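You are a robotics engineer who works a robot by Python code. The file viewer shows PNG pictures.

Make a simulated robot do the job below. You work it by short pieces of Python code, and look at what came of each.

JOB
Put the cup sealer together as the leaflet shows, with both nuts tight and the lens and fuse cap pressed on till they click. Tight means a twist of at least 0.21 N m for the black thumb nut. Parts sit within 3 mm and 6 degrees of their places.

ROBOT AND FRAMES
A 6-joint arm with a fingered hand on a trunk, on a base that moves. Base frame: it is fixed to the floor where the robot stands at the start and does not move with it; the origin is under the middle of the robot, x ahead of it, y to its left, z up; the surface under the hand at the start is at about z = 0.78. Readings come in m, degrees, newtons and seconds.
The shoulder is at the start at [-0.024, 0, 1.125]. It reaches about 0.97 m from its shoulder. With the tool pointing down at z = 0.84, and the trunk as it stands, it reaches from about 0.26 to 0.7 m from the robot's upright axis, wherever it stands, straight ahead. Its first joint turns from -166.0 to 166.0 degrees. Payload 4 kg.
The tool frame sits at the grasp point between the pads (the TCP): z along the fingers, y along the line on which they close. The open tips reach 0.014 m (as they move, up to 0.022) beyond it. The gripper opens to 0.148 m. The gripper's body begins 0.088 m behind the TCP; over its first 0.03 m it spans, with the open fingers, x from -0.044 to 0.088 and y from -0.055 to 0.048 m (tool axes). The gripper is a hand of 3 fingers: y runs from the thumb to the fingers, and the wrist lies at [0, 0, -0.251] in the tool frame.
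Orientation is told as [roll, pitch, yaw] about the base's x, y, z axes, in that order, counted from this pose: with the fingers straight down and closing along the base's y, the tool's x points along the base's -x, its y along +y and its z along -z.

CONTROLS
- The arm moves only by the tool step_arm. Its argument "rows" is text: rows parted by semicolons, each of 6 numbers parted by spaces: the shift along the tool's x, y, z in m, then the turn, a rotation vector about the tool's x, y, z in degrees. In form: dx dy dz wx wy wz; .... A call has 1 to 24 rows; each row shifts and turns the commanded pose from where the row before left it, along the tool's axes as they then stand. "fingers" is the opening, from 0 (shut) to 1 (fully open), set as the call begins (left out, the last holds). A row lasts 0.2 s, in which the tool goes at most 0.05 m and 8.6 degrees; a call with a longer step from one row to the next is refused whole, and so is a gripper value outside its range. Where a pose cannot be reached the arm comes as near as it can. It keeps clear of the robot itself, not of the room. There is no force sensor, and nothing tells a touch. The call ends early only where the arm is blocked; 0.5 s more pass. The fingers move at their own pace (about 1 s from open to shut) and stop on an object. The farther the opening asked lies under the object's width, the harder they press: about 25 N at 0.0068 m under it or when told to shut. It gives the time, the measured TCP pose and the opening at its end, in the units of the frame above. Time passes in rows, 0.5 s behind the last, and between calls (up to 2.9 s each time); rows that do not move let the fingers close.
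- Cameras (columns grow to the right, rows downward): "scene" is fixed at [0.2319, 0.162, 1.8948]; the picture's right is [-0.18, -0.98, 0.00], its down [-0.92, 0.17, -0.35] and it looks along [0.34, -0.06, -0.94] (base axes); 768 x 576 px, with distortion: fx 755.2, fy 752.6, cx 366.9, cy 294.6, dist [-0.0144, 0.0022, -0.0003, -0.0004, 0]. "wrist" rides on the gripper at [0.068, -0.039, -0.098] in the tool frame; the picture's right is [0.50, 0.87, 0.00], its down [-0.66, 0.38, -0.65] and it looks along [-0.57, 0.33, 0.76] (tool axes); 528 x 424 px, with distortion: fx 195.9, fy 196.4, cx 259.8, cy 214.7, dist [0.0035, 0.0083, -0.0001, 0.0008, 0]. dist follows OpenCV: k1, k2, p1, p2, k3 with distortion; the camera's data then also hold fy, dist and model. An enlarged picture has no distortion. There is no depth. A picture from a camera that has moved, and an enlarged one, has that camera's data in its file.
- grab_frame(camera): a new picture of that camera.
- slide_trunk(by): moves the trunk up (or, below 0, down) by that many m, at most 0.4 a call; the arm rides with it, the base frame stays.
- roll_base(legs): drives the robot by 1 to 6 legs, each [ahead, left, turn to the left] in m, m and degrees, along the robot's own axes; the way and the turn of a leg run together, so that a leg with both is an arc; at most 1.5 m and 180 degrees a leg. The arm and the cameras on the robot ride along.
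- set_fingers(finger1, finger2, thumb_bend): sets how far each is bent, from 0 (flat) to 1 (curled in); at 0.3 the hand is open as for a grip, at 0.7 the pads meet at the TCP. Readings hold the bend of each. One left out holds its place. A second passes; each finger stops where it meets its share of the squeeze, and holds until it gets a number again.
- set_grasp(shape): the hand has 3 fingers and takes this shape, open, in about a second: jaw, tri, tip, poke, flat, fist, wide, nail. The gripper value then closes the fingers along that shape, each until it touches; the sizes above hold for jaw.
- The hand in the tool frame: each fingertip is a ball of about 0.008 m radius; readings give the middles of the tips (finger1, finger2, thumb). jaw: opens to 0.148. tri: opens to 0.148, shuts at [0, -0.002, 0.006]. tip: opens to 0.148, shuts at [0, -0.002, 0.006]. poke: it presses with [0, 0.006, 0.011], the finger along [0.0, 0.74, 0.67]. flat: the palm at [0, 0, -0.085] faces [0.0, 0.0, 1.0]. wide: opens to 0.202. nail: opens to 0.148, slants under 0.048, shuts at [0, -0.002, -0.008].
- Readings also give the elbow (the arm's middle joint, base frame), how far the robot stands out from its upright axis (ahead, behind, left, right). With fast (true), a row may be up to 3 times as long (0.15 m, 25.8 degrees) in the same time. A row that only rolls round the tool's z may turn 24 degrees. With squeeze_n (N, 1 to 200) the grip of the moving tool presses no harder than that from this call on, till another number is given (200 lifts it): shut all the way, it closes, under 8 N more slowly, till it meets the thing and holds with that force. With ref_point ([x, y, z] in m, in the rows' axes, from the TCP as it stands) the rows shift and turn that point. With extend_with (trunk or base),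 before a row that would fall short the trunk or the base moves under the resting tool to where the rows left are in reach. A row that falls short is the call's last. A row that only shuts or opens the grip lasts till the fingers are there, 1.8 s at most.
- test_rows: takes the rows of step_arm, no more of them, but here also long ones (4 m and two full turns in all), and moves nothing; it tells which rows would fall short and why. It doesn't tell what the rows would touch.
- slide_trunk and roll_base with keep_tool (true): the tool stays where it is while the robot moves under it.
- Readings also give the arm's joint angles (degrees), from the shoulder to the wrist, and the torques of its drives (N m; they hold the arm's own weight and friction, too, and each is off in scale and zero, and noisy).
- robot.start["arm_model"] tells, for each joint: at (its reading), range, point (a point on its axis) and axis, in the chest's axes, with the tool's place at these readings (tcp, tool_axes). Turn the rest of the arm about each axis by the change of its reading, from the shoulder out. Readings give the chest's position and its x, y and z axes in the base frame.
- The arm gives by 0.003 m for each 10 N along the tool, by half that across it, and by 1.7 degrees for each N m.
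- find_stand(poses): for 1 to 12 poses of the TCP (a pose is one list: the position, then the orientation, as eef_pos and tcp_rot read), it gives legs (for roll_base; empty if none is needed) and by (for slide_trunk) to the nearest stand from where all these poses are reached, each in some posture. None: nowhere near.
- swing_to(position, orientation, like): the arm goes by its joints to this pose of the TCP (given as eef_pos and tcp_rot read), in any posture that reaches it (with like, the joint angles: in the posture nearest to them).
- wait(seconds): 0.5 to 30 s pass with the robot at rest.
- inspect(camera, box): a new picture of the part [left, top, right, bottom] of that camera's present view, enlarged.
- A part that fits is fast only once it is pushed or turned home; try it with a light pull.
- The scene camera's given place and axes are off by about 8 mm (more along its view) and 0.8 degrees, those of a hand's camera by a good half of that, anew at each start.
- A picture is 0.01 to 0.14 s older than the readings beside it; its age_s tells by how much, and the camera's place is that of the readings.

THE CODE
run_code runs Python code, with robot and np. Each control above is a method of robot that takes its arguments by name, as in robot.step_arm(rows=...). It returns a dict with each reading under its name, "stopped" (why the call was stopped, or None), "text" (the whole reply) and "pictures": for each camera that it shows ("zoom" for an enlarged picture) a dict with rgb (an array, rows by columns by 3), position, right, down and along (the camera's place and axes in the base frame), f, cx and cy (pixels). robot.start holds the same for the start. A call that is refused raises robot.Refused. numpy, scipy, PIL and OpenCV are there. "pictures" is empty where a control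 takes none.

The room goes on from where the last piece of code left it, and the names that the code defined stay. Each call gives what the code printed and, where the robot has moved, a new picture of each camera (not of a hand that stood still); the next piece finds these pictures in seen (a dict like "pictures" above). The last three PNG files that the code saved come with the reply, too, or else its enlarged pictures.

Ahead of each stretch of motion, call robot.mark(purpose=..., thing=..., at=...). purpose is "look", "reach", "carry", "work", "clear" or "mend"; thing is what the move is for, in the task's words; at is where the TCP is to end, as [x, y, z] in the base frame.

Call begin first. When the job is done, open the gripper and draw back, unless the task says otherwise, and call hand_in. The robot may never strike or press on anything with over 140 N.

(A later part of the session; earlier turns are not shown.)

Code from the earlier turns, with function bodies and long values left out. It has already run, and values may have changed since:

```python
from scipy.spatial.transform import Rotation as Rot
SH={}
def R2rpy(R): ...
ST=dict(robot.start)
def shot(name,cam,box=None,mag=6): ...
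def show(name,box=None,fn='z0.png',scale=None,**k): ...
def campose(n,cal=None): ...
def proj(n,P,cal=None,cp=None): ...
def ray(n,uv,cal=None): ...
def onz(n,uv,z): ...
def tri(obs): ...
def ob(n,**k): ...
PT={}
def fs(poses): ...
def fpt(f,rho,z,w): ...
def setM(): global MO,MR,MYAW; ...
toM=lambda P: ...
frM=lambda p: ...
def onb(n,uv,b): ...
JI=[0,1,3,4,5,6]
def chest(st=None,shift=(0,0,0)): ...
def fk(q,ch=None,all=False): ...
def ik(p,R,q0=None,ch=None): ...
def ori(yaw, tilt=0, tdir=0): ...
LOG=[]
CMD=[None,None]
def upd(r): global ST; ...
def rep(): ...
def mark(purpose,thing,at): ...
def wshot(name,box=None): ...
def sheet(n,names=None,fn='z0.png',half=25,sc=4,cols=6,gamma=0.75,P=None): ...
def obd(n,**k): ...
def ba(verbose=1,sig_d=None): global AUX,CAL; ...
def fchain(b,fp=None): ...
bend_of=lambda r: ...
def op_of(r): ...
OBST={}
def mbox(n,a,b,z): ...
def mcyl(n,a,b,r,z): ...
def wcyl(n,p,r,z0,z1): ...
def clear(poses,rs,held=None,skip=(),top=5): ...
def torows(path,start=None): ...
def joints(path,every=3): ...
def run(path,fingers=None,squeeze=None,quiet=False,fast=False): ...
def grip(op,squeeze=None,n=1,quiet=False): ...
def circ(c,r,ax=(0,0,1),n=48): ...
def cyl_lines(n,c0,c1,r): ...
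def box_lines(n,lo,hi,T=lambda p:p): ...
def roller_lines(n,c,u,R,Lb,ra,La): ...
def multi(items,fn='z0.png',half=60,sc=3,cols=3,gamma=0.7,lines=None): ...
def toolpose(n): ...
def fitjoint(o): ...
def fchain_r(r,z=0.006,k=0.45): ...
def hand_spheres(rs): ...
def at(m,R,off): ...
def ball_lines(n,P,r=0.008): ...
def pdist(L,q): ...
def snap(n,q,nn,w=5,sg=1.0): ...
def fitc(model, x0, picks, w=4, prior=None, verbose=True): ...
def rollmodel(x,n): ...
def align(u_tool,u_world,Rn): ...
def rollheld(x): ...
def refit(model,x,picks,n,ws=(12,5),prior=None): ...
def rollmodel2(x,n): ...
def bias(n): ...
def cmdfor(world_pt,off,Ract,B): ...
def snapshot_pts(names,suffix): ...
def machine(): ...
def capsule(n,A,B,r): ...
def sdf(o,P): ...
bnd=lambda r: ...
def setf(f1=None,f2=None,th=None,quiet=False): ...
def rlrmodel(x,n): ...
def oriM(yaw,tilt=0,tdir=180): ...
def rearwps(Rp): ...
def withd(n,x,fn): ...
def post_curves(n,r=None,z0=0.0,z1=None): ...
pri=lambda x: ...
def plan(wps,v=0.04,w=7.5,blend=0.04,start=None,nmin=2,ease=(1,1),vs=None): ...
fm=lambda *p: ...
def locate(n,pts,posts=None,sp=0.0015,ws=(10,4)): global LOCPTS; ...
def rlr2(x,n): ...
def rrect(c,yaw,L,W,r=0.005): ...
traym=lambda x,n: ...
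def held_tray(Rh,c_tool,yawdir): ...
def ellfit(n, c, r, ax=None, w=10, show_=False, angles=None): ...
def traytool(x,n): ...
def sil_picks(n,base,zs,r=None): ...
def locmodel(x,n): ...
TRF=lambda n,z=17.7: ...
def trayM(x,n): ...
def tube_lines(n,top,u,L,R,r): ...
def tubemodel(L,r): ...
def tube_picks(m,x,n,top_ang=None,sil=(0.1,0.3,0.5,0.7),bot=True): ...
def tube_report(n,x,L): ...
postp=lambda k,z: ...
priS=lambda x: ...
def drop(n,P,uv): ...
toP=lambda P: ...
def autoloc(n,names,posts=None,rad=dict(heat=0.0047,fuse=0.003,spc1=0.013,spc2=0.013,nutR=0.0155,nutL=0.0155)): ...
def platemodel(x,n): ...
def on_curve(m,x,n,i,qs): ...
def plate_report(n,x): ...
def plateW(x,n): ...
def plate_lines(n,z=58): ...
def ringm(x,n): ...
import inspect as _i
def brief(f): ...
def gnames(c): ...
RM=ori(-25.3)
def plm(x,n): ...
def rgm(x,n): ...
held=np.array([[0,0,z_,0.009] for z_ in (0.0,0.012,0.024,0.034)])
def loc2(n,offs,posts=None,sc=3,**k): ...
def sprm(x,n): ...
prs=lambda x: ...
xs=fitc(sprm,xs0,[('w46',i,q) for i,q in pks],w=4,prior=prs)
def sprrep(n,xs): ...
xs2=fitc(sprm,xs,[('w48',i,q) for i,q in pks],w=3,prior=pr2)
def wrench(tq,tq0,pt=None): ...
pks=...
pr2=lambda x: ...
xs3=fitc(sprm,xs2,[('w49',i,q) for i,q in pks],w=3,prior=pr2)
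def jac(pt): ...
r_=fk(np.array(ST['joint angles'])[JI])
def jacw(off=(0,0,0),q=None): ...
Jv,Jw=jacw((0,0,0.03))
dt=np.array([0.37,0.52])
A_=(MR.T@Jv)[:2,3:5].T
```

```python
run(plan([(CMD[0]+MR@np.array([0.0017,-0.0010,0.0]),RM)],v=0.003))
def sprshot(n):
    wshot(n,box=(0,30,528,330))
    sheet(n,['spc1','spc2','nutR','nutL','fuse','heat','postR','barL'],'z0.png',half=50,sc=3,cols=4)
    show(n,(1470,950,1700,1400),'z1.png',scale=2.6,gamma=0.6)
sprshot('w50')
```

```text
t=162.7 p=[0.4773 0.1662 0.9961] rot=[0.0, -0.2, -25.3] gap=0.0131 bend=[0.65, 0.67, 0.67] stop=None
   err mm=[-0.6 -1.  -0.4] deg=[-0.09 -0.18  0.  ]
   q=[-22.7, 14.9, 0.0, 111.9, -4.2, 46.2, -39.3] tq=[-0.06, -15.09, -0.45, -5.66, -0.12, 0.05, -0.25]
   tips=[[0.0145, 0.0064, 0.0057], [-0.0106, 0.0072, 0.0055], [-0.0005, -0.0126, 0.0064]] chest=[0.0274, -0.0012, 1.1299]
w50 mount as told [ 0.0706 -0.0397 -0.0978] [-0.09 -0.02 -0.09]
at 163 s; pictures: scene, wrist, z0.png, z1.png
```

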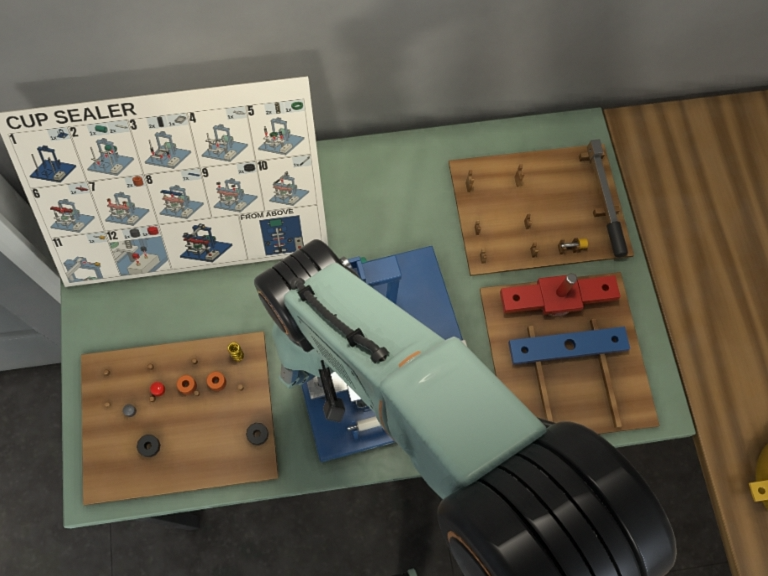

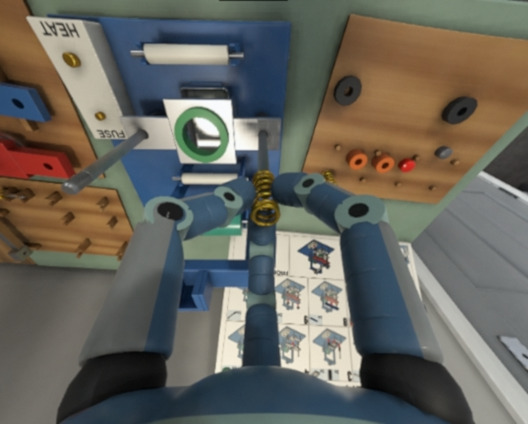

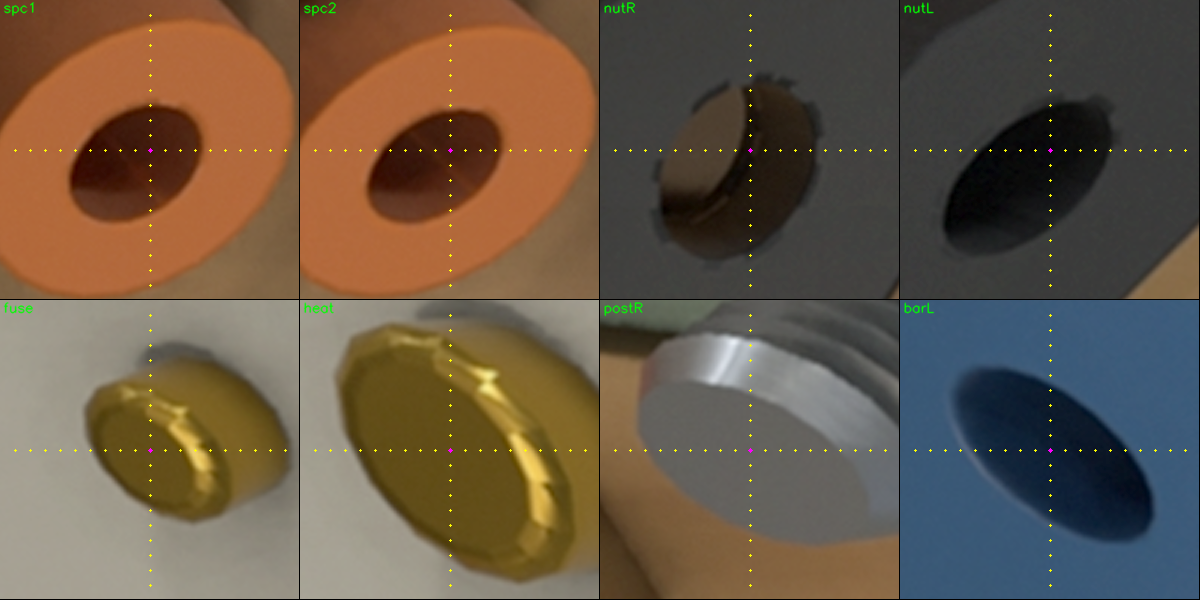

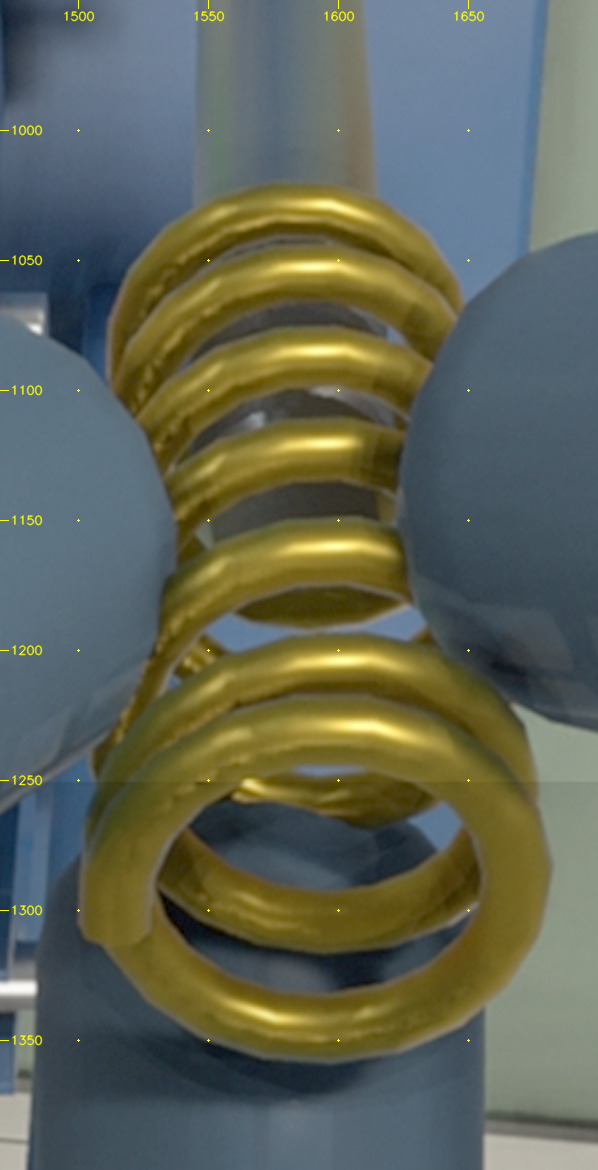

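```python
loc2('w50',dict(spc1=(-14,13),spc2=(-15,16),nutR=(-13,18),nutL=(-22,28),fuse=(1,7),heat=(-1,8),postR=(2,11),barL=(1,5)),posts=[[75,90,105,120,135],[75,90,105,120,135,150]],ws=(5,3))
pks=[(0,(1682,1283)),(0,(1592,1359)),(0,(1535,1342)),(0,(1650,1340)),(0,(1595,1217)),(0,(1543,1231)),(0,(1650,1234)),(1,(1592,1332)),(1,(1597,1244)),(1,(1656,1288)),(2,(1581,1020)),(2,(1535,1036)),(2,(1627,1037)),(2,(1511,1075)),(2,(1647,1068)),(3,(1582,1041))]
xs4=fitc(sprm,xs3,[('w50',i,q) for i,q in pks],w=3,prior=pr2)
sprrep('w50',xs4); print(toM(toolpose('w50')[0])*1e3)
show('w50',(1470,950,1700,1400),'z1.png',scale=2.6,gamma=0.6,lines=sprm(xs4,'w50')+post_curves('w50')[:4]+[proj('w50',circ(postp('postL',156),0.005))])
```

```text
fit [-1.22  0.43  0.1  -0.28 -0.69  2.43  4.94] sd [0.11 0.07 0.1  0.39 0.78 0.38 0.03] 
  res [ 0.   0.3 -0.1 -0.4  0.8  1.3 -0.2 -1.  -0.3  0.8  1.1  1.8  0.5  1.2  0.  -0.7 -0.  -0.8 -0.3  0.2  0.2  0.4  0.2  0.4 -0.3  0.4 -1.  -0.8 -0.2 -0.3 -0.2
 -0.5 -0.2 -0.5  0.  -0.3 -0.2  0.2 -0.8  0.3  0.1 -0.1 -0.3  0.9 -0.1]
bias vs cmd [-1.8  -0.52 -0.27] [-0.1  -0.22  0.14]
fit [ 1.34  2.52 -6.32 -0.51  2.86  7.63 43.65  1.4 ] sd [0.45 0.35 0.66 0.65 0.49 0.02 0.92 0.03] 
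  res [-0.4  0.3  1.  -0.7  0.3 -1.6  1.2 -0.2 -0.   0.1  0.8  1.4 -0.2 -1.9 -0.  -2.3  0.1 -0.4 -0.3]
bottom [  1.24  69.94 157.6 ] top [ -0.69  70.66 202.43]
[ -0.7646  67.7939 196.1236]
at 163 s; pictures: z1.png
```

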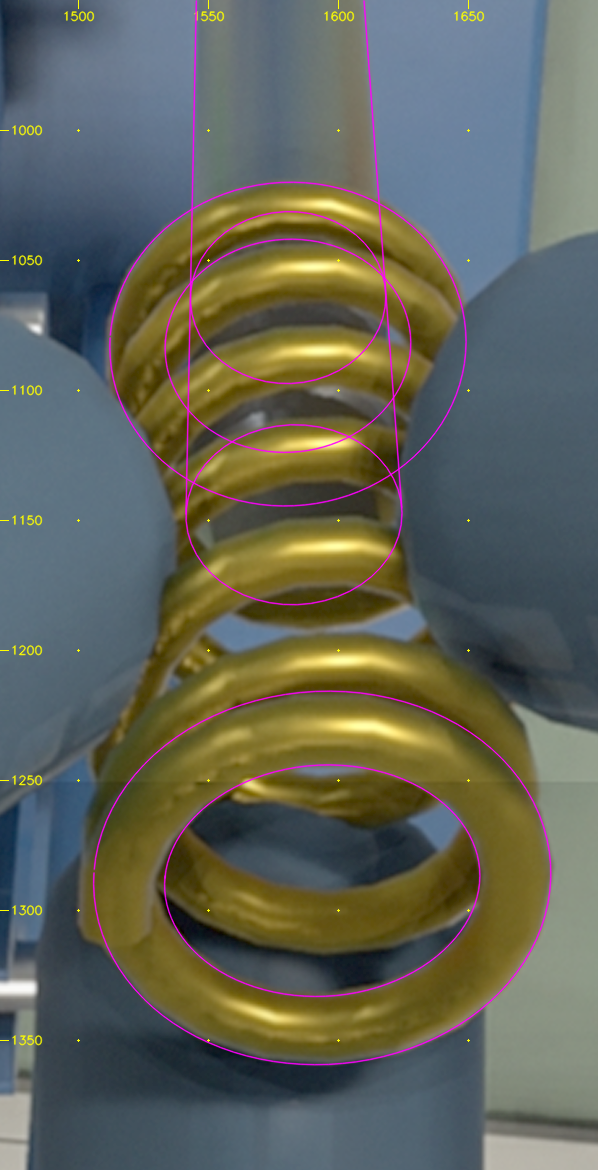

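```python
B_=bias('w50'); tp,tR=toolpose('w50')
top_t=xs4[:3]; bot_t=np.r_[xs4[3:5],xs4[2]+xs4[6]]
u_t=(top_t-bot_t)/np.linalg.norm(top_t-bot_t)
Ract=align(u_t,np.array([0,0,1.]),tR)
print(R2rpy(Ract),R2rpy(tR))
zb=toM(tp+tR@bot_t)[2]*1e3
c1=cmdfor(postp('postL',zb+0.3)+MR@np.array([0.0002,0,0]),bot_t,Ract,B_)
print(c1, CMD[0])
mark('carry','spring',postp('postL',97))
run(plan([(c1[0],c1[1],0.0),(c1[0]+[0,0,-0.0055],c1[1])],v=0.002,w=1.5))
sprshot('w51')
```

```text
[ -0.4428   2.4238 -25.1694] [  0.0024  -0.2424 -25.1609]
(array([0.4785, 0.1666, 0.9968]), array([[-0.903 ,  0.4272, -0.0454],
       [ 0.427 ,  0.9041,  0.0129],
       [ 0.0465, -0.0078, -0.9989]])) [0.4779 0.1672 0.9965]
t=164.6 p=[0.4786 0.1663 0.9901] rot=[-0.4, 2.5, -25.2] gap=0.0125 bend=[0.65, 0.67, 0.67] stop=None
   err mm=[ 0.1 -0.3 -1.2] deg=[-0.03 -0.17  0.11]
   q=[-21.6, 16.6, 0.0, 110.1, -1.6, 48.3, -42.3] tq=[-0.37, -16.08, -0.44, -5.32, -0.08, 0.0, -0.19]
   tips=[[0.015, 0.0082, 0.0061], [-0.0123, 0.0069, 0.0061], [-0.0005, -0.0126, 0.0064]] chest=[0.0274, -0.0012, 1.1299]
w51 mount as told [ 0.071  -0.0402 -0.0975] [-0.02  0.07  0.05]
at 165 s; pictures: scene, wrist, z0.png, z1.png
```

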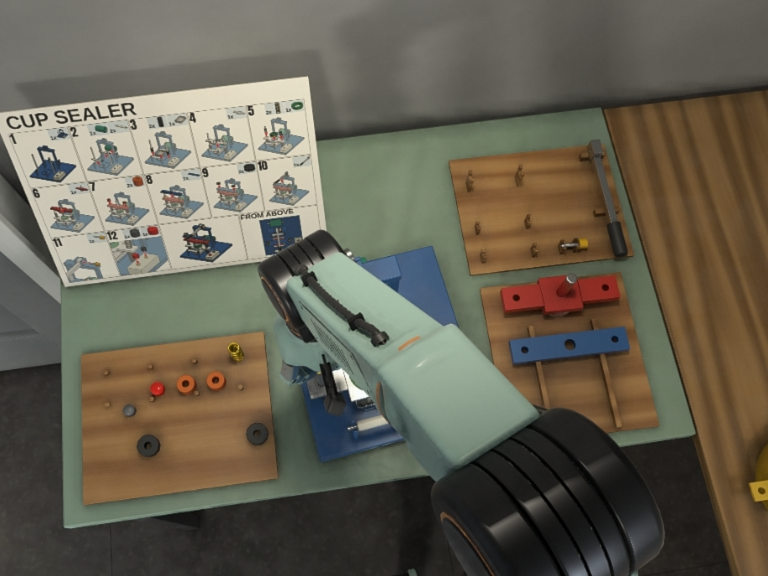

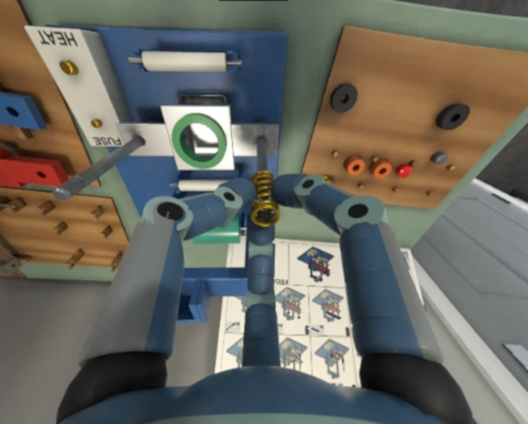

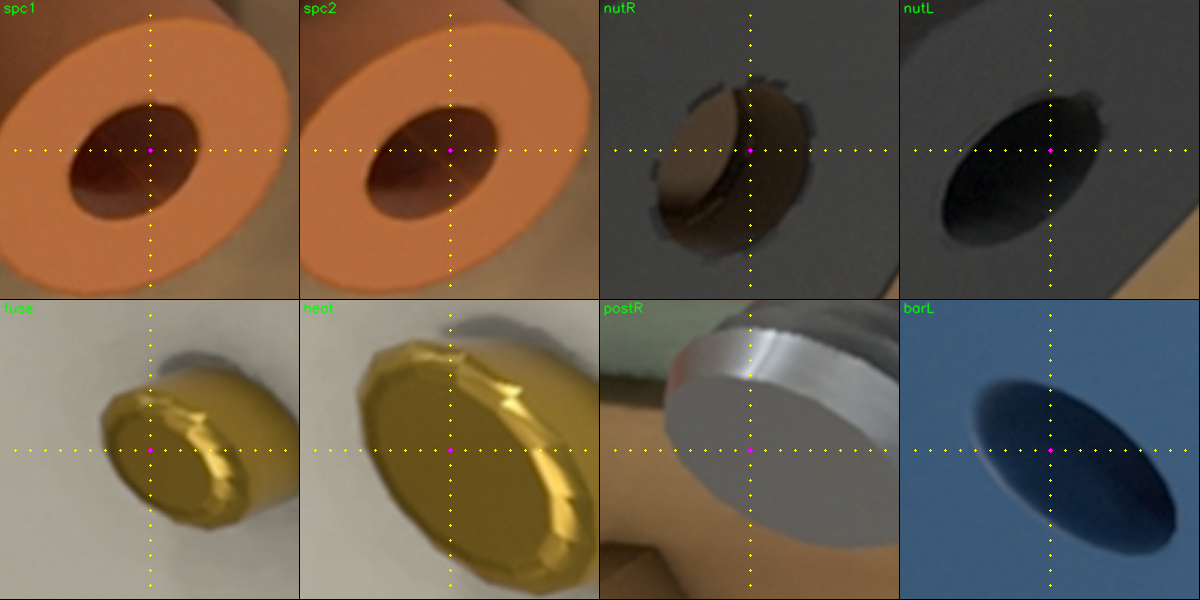

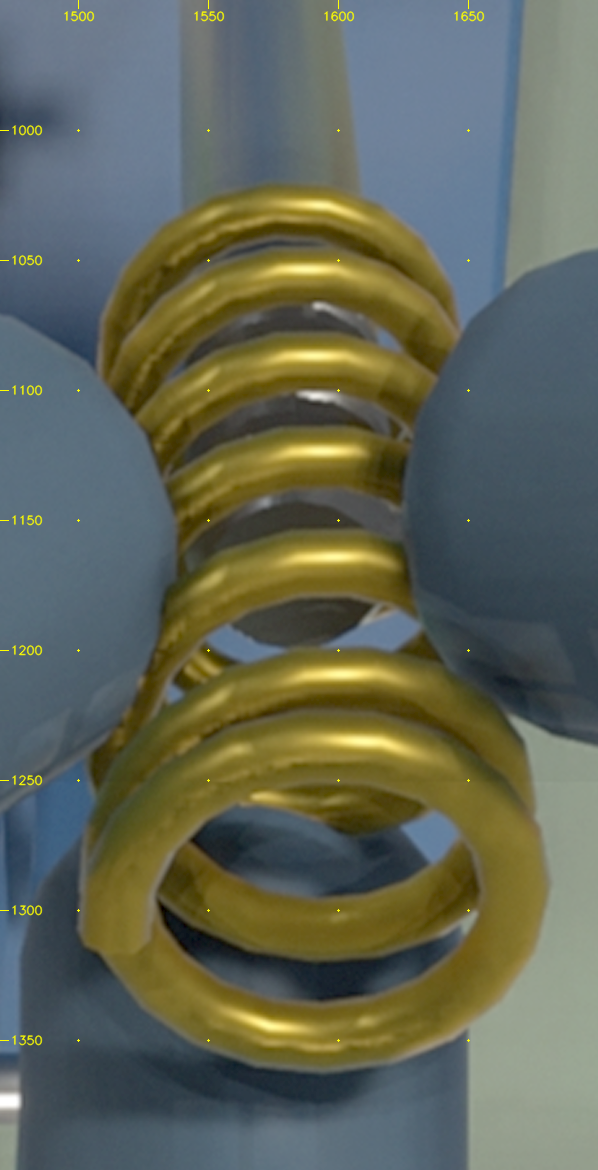

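```python
c0=CMD[0].copy(); Rc=CMD[1].copy()
path=plan([(c0+[0,0,-0.03],Rc,0.003),(c0+[0,0,-0.093],Rc)],v=0.02,vs=[0.012,0.02])
clear(path,0.015,skip=('postL',)); print(len(path))
run(path)
wshot('w52',box=(130,60,400,330))
show('w52',(1400,900,1800,1450),'z1.png',scale=2,gamma=0.6)
```

```text
clear: [('beam', np.float64(24.9), 'f20', 4), ('plateW', np.float64(25.6), 'f22', 7), ('ring', np.float64(26.6), 'th2', 7), ('plateS', np.float64(31.2), 'th2', 7), ('legL', np.float64(31.9), 'f20', 5)]
8
t=166.6 p=[0.4783 0.1664 0.8988] rot=[-0.4, 2.5, -25.2] gap=0.0137 bend=[0.66, 0.67, 0.67] stop=None
   err mm=[-0.2 -0.2  0.5] deg=[-0.03 -0.17  0.11]
   q=[-20.9, 26.6, 0.0, 112.9, -1.9, 35.5, -42.4] tq=[-0.25, -17.0, -0.35, -4.86, -0.23, 0.07, -0.2]
   tips=[[0.015, 0.0081, 0.005], [-0.0123, 0.0086, 0.0069], [0.0003, -0.0115, 0.0058]] chest=[0.0275, -0.0011, 1.1299]
w52 mount as told [ 0.0703 -0.0399 -0.0963] [ 0.   -0.04  0.08]
at 167 s; pictures: scene, wrist, z1.png
```

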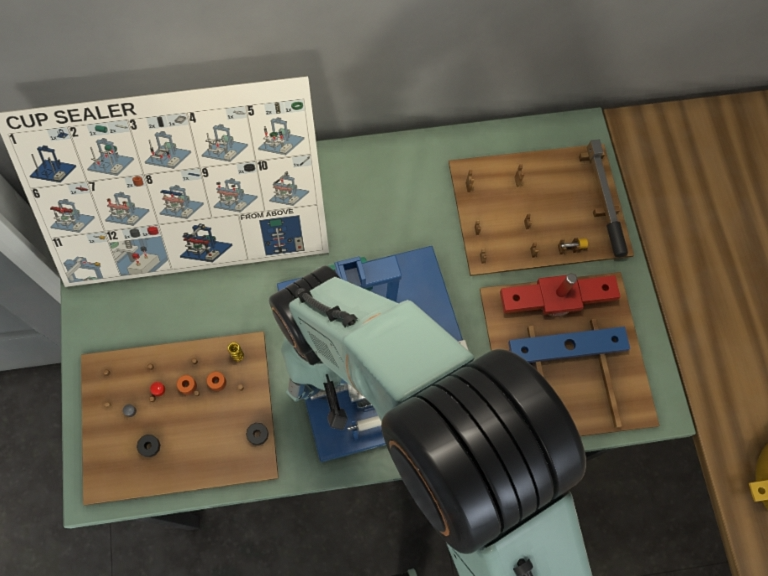

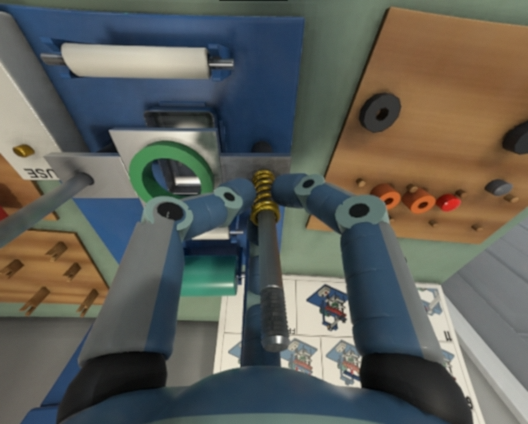

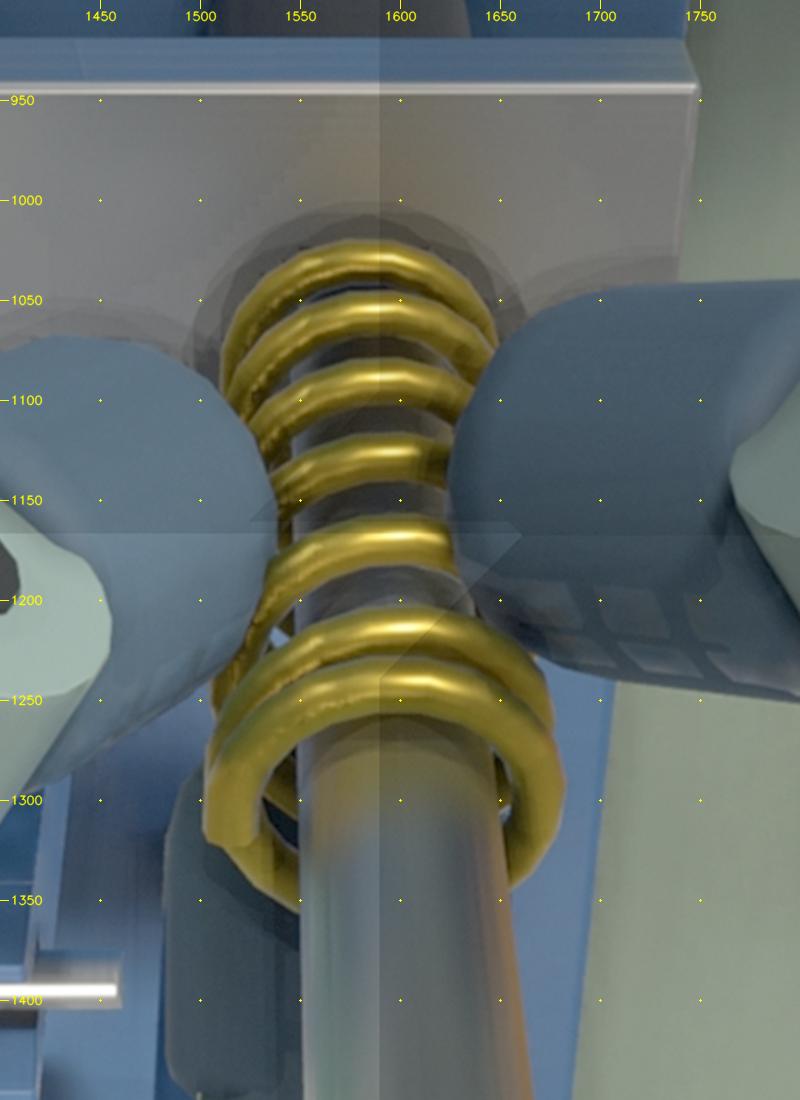

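```python
pu=postp('postL',204)+np.array([0.001,0,0])
mark('clear','spring',pu)
run([tuple(CMD)]*1+plan([(CMD[0]+[0,0,0.02],CMD[1],0.005),(pu,RM)],v=0.035,vs=[0.015,0.035]),fingers=op_of(0.024))
wshot('w53')
mcyl('sprLm',0,70,9,(58,105))
sp=PT['sprR'].copy()+np.array([0.0006,0.0010,0])
pg=sp+[0,0,-0.012+0.006]
wps=[(np.array([0.53,0.245,1.0]),RM,0.06),(pg+[0,0,0.08],RM,0.05),(pg+[0,0,0.034],RM)]
path=plan(wps,v=0.042)
print(len(path)); clear(path,0.024,top=6); clear([(pg,RM)],0.024)
show('w53',(1100,550,2000,1400),'z1.png',scale=1.2,gamma=0.6,lines=cyl_lines('w53',postp('postL',58),postp('postL',104.7),0.009))
```

```text
t=169.1 p=[0.4759 0.1684 1.004 ] rot=[-0.1, 0.0, -25.2] gap=0.0334 bend=[0.61, 0.61, 0.61] stop=None
   err mm=[-1.8 -0.5 -0.1] deg=[-0.09  0.04  0.1 ]
   q=[-22.8, 14.3, 0.0, 111.1, -3.9, 47.7, -39.5] tq=[0.11, -14.95, -0.6, -5.79, -0.1, -0.07, -0.28]
   tips=[[0.0214, 0.012, 0.0053], [-0.0213, 0.0117, 0.006], [-0.0006, -0.0243, 0.0062]] chest=[0.0275, -0.0013, 1.1299]
w53 mount as told [ 0.0676 -0.0397 -0.0976] [-0.01  0.16  0.  ]
8
clear: [('postL', np.float64(14.0), 'th2', 0), ('sprR', np.float64(18.5), 'th2', 7), ('beam', np.float64(37.7), 'f21', 0), ('spc1', np.float64(43.3), 'f12', 7), ('legL', np.float64(50.2), 'f22', 1), ('clevis', np.float64(58.3), 'f21', 0)]
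clear: [('sprR', np.float64(5.7), 'th2', 0), ('spc1', np.float64(12.9), 'f12', 0), ('table', np.float64(30.1), 'f12', 0), ('spc2', np.float64(38.4), 'f12', 0), ('peg2', np.float64(49.7), 'f12', 0)]
at 169 s; pictures: scene, wrist, z1.png
```

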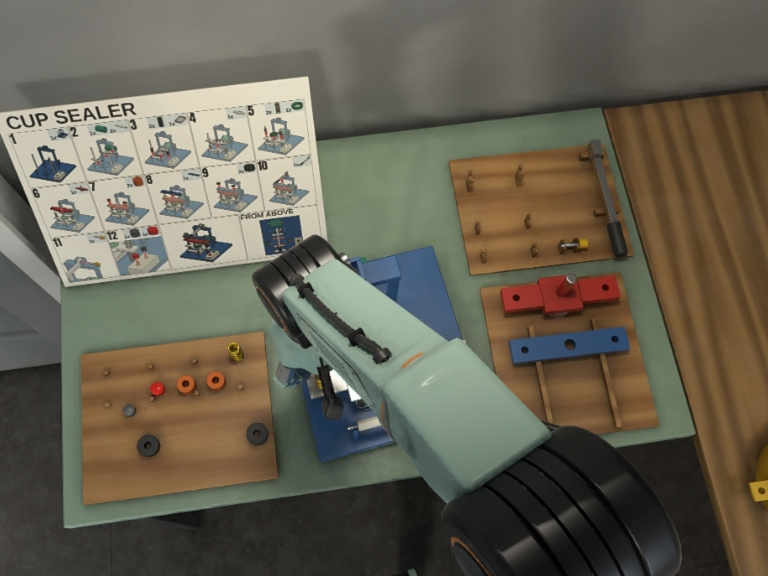

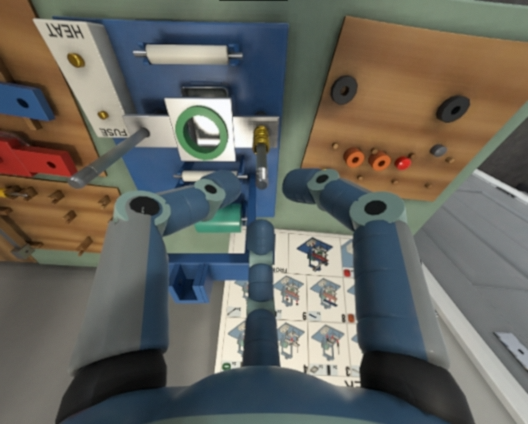

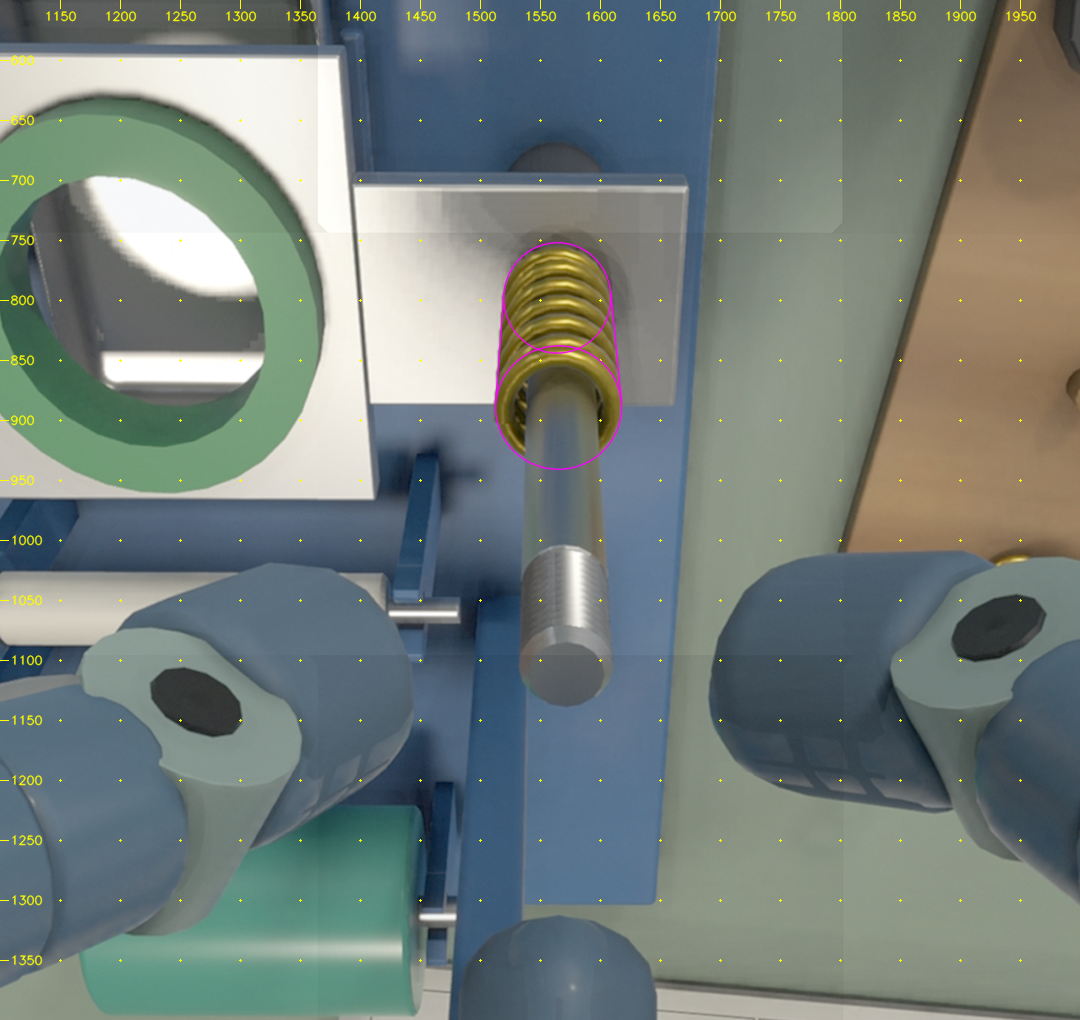

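```python
mark('reach','spring',pg)
run(path)
wshot('w54')
def sprW(x,n):
    out=[]
    for c in (np.array([x[0],x[1],x[2]-0.0014]),np.array([x[3],x[4],x[2]-0.0014-0.0439])):
        C,Rc=campose(n); P=circ(c,0.00763,(0,0,1),n=96)
        uv=proj(n,P); rad=0.0014*SH[n]['f']/((P-C)@Rc[:,2])
        t=np.gradient(uv,axis=0); t/=np.linalg.norm(t,axis=1)[:,None]; nn=np.c_[t[:,1],-t[:,0]]
        if np.sum((uv-uv.mean(0))*nn)<0: nn=-nn
        out+= [uv+nn*rad[:,None],uv-nn*rad[:,None]]
    return out
xw=np.r_[sp,sp[:2]]
show('w54',(1420,820,1720,1200),'z1.png',scale=3,gamma=0.6,lines=sprW(xw,'w54'))
sheet('w54',['spc1','spc2','nutR','nutL','lens','peg2','b3fr','b3nr'],'z0.png',half=50,sc=3,cols=4)
```

```text
t=171.2 p=[0.5573 0.2893 0.8648] rot=[0.1, 0.0, -25.3] gap=0.0334 bend=[0.61, 0.61, 0.61] stop=None
   err mm=[-2.  -0.3  1.3] deg=[ 0.09 -0.04  0.  ]
   q=[-30.1, 43.3, 0.0, 86.3, -5.4, 43.9, -30.9] tq=[-0.86, -22.82, -0.33, -5.27, -0.07, -0.16, -0.24]
   tips=[[0.0214, 0.012, 0.0053], [-0.0213, 0.0117, 0.006], [-0.0006, -0.0243, 0.0062]] chest=[0.0274, -0.0012, 1.1299]
w54 mount as told [ 0.0692 -0.0402 -0.0969] [-0.03 -0.02 -0.02]
at 171 s; pictures: scene, wrist, z1.png, z0.png
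```

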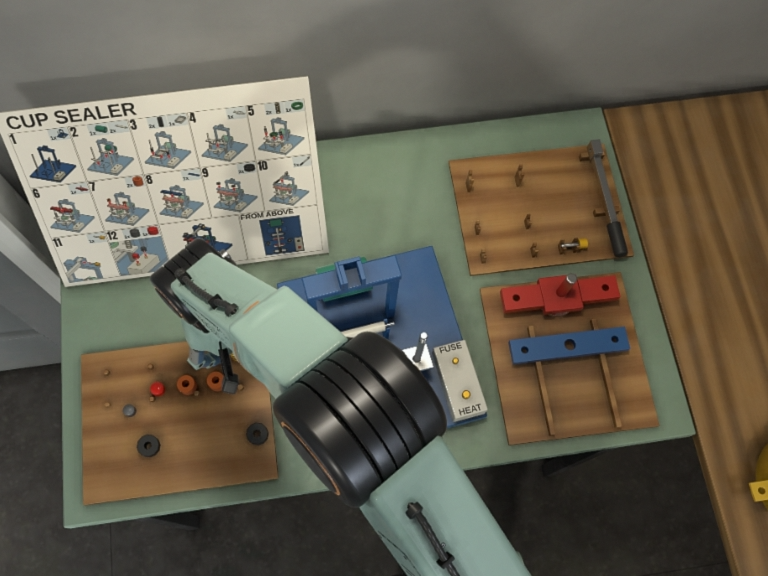

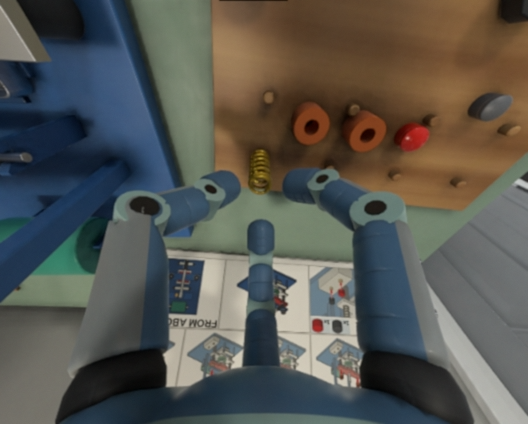

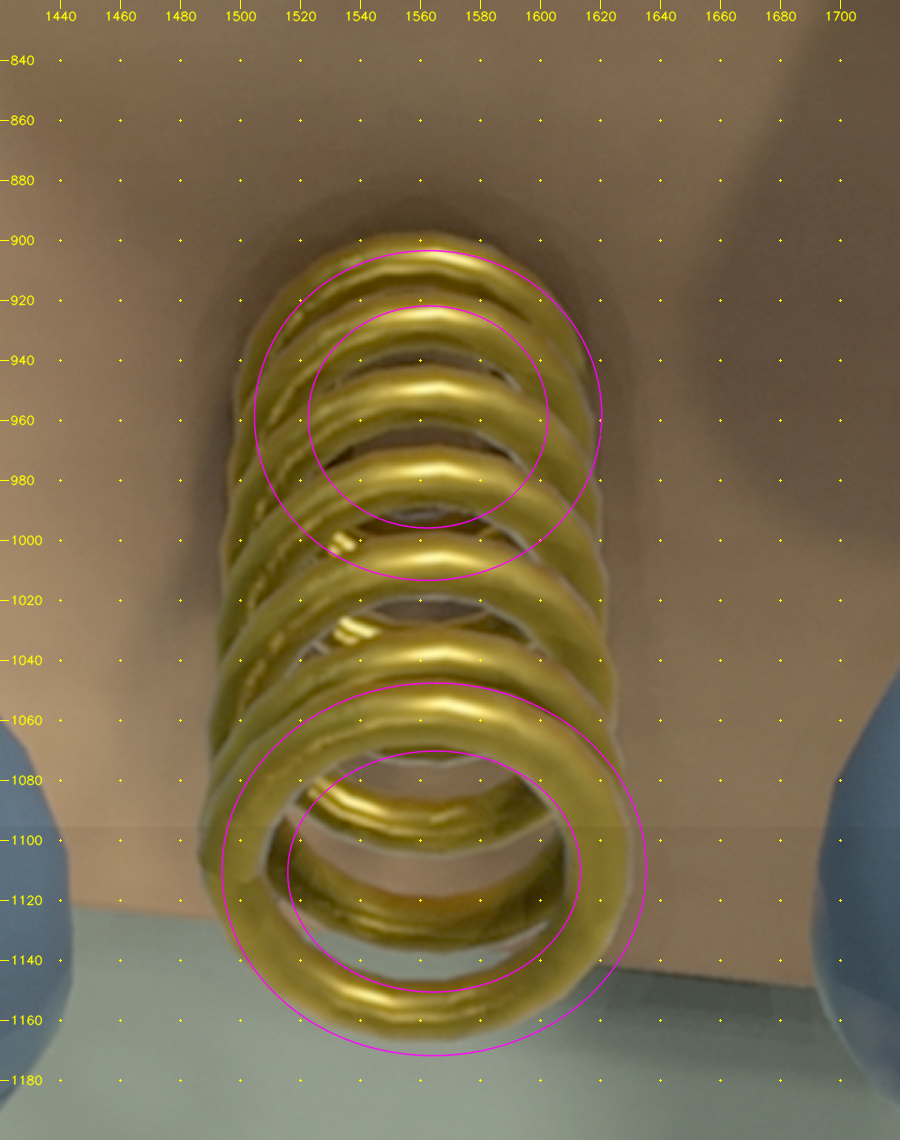

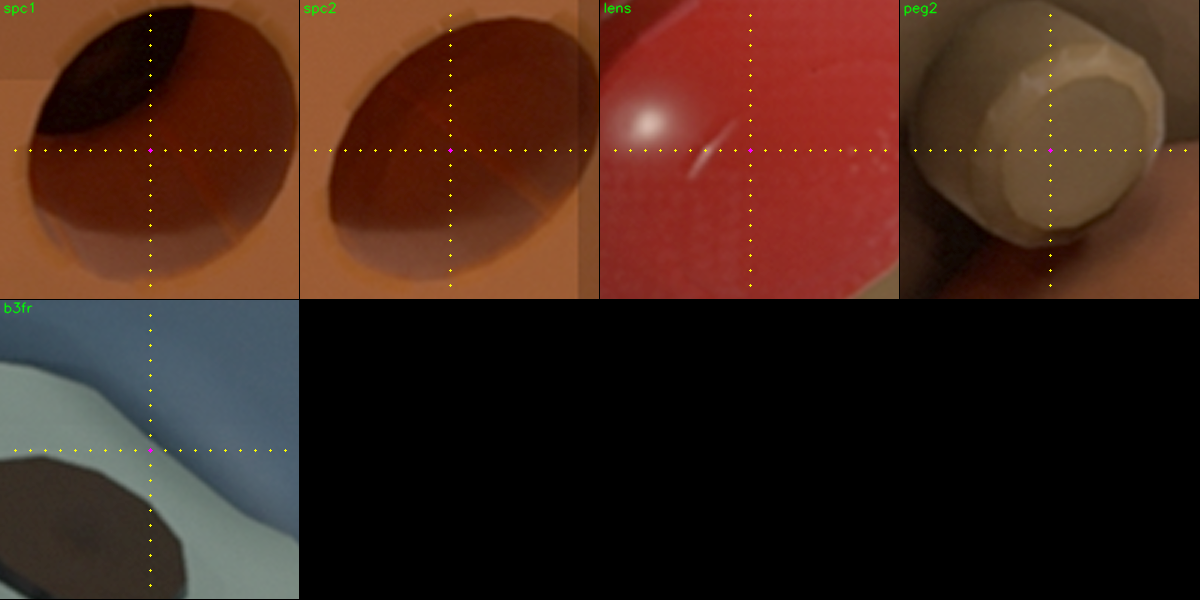

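```python
pg2=pg+np.array([0.0008,-0.0006,0])
run(plan([(pg2,RM)],v=0.018),quiet=True)
grip(0,squeeze=8)
wshot('w55',box=(130,30,450,330))
show('w55',(1430,950,1700,1400),'z1.png',scale=2.6,gamma=0.6)
```

```text
t=173.7 p=[0.5587 0.2889 0.8304] rot=[0.2, 0.0, -25.3] gap=0.016 bend=[0.66, 0.67, 0.65] stop=None
   err mm=[-1.4 -0.1  0.9] deg=[ 0.18 -0.09  0.  ]
   q=[-29.8, 46.8, 0.0, 85.7, -5.7, 40.8, -30.8] tq=[-0.91, -22.76, -0.33, -5.56, -0.13, -0.13, -0.22]
   tips=[[0.0134, 0.0065, 0.0051], [-0.0111, 0.0071, 0.0056], [0.0008, -0.015, 0.0051]] chest=[0.0275, -0.0012, 1.1299]
w55 mount as told [ 0.0697 -0.0403 -0.0979] [0.08 0.06 0.04]
at 174 s; pictures: scene, wrist, z1.png
```

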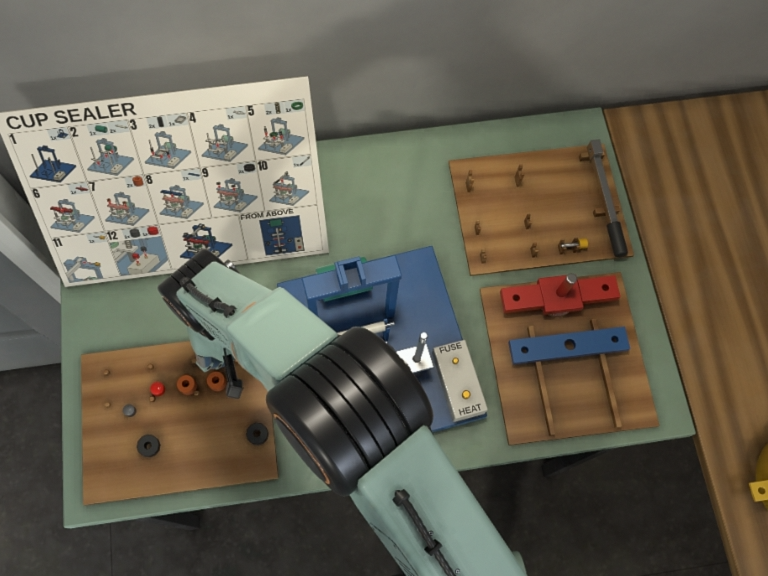

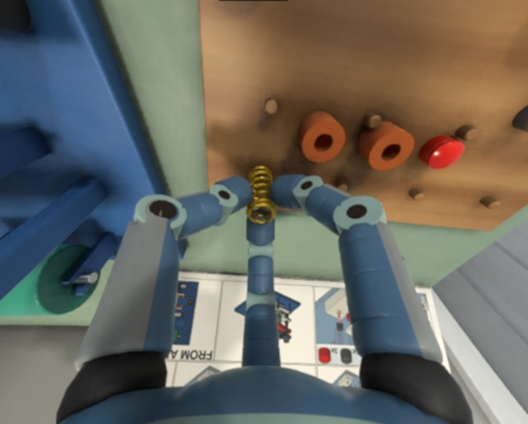

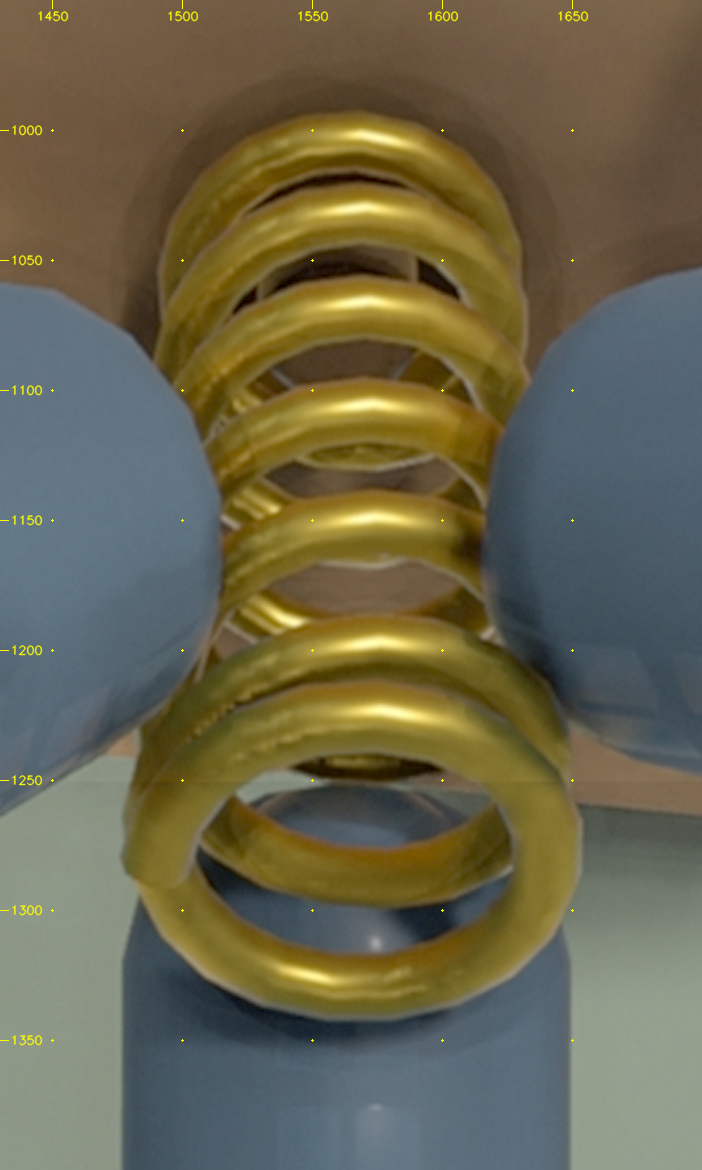

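```python
OBST.pop('sprR',None)
pe=postp('postR',175.7+5+41)+np.array([0.0012,0.0003,0])
wps=[(CMD[0]+[0,0,0.022],RM,0.004),(CMD[0]+[-0.01,0,0.12],RM,0.05),(np.array([0.50,0.20,1.055]),RM,0.07),(pe+[0,0,0.032],RM,0.025),(pe,RM)]
path=plan(wps,v=0.042,vs=[0.012,0.04,0.045,0.04,0.015])
print(len(path)); clear(path,0.015,held=held,top=5); joints(path)
mark('carry','spring',postp('postR',100))
run(path)
wshot('w56')
sheet('w56',['spc1','postL','nutR','barC','fuse','heat','redL','barL'],'z0.png',half=50,sc=3,cols=4)
show('w56',(1430,900,1700,1400),'z1.png',scale=2.4,gamma=0.6)
```

```text
15
clear: [('postR', np.float64(3.2), 'held', 14), ('table', np.float64(6.3), 'held', 0), ('spc1', np.float64(22.5), 'f12', 0), ('postL', np.float64(35.9), 'held', 8), ('spc2', np.float64(48.6), 'f11', 0)]
15 rows; q end [ -4.  10. 114.  -1.  49. -60.] min [-31.   8.  85.  -6.  42. -60.] max [ -4.  47. 114.  -1.  56. -31.] maxstep [5. 6. 4. 1. 3. 6.] err 0.0
t=177.2 p=[0.4904 0.0289 1.0208] rot=[0.2, 0.0, -25.3] gap=0.0162 bend=[0.67, 0.68, 0.65] stop=None
   err mm=[ 1.1 -0.8 -1. ] deg=[ 0.18 -0.09  0.  ]
   q=[-3.8, 9.8, 0.0, 114.1, -0.5, 48.4, -60.6] tq=[0.46, -14.23, -0.52, -5.86, -0.1, -0.07, -0.18]
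   tips=[[0.0134, 0.0065, 0.0051], [-0.0126, 0.0055, 0.0049], [0.0008, -0.015, 0.0051]] chest=[0.0275, -0.0012, 1.1299]
w56 mount as told [ 0.071  -0.0404 -0.0967] [-0.03 -0.09 -0.06]
at 177 s; pictures: scene, wrist, z0.png, z1.png
```

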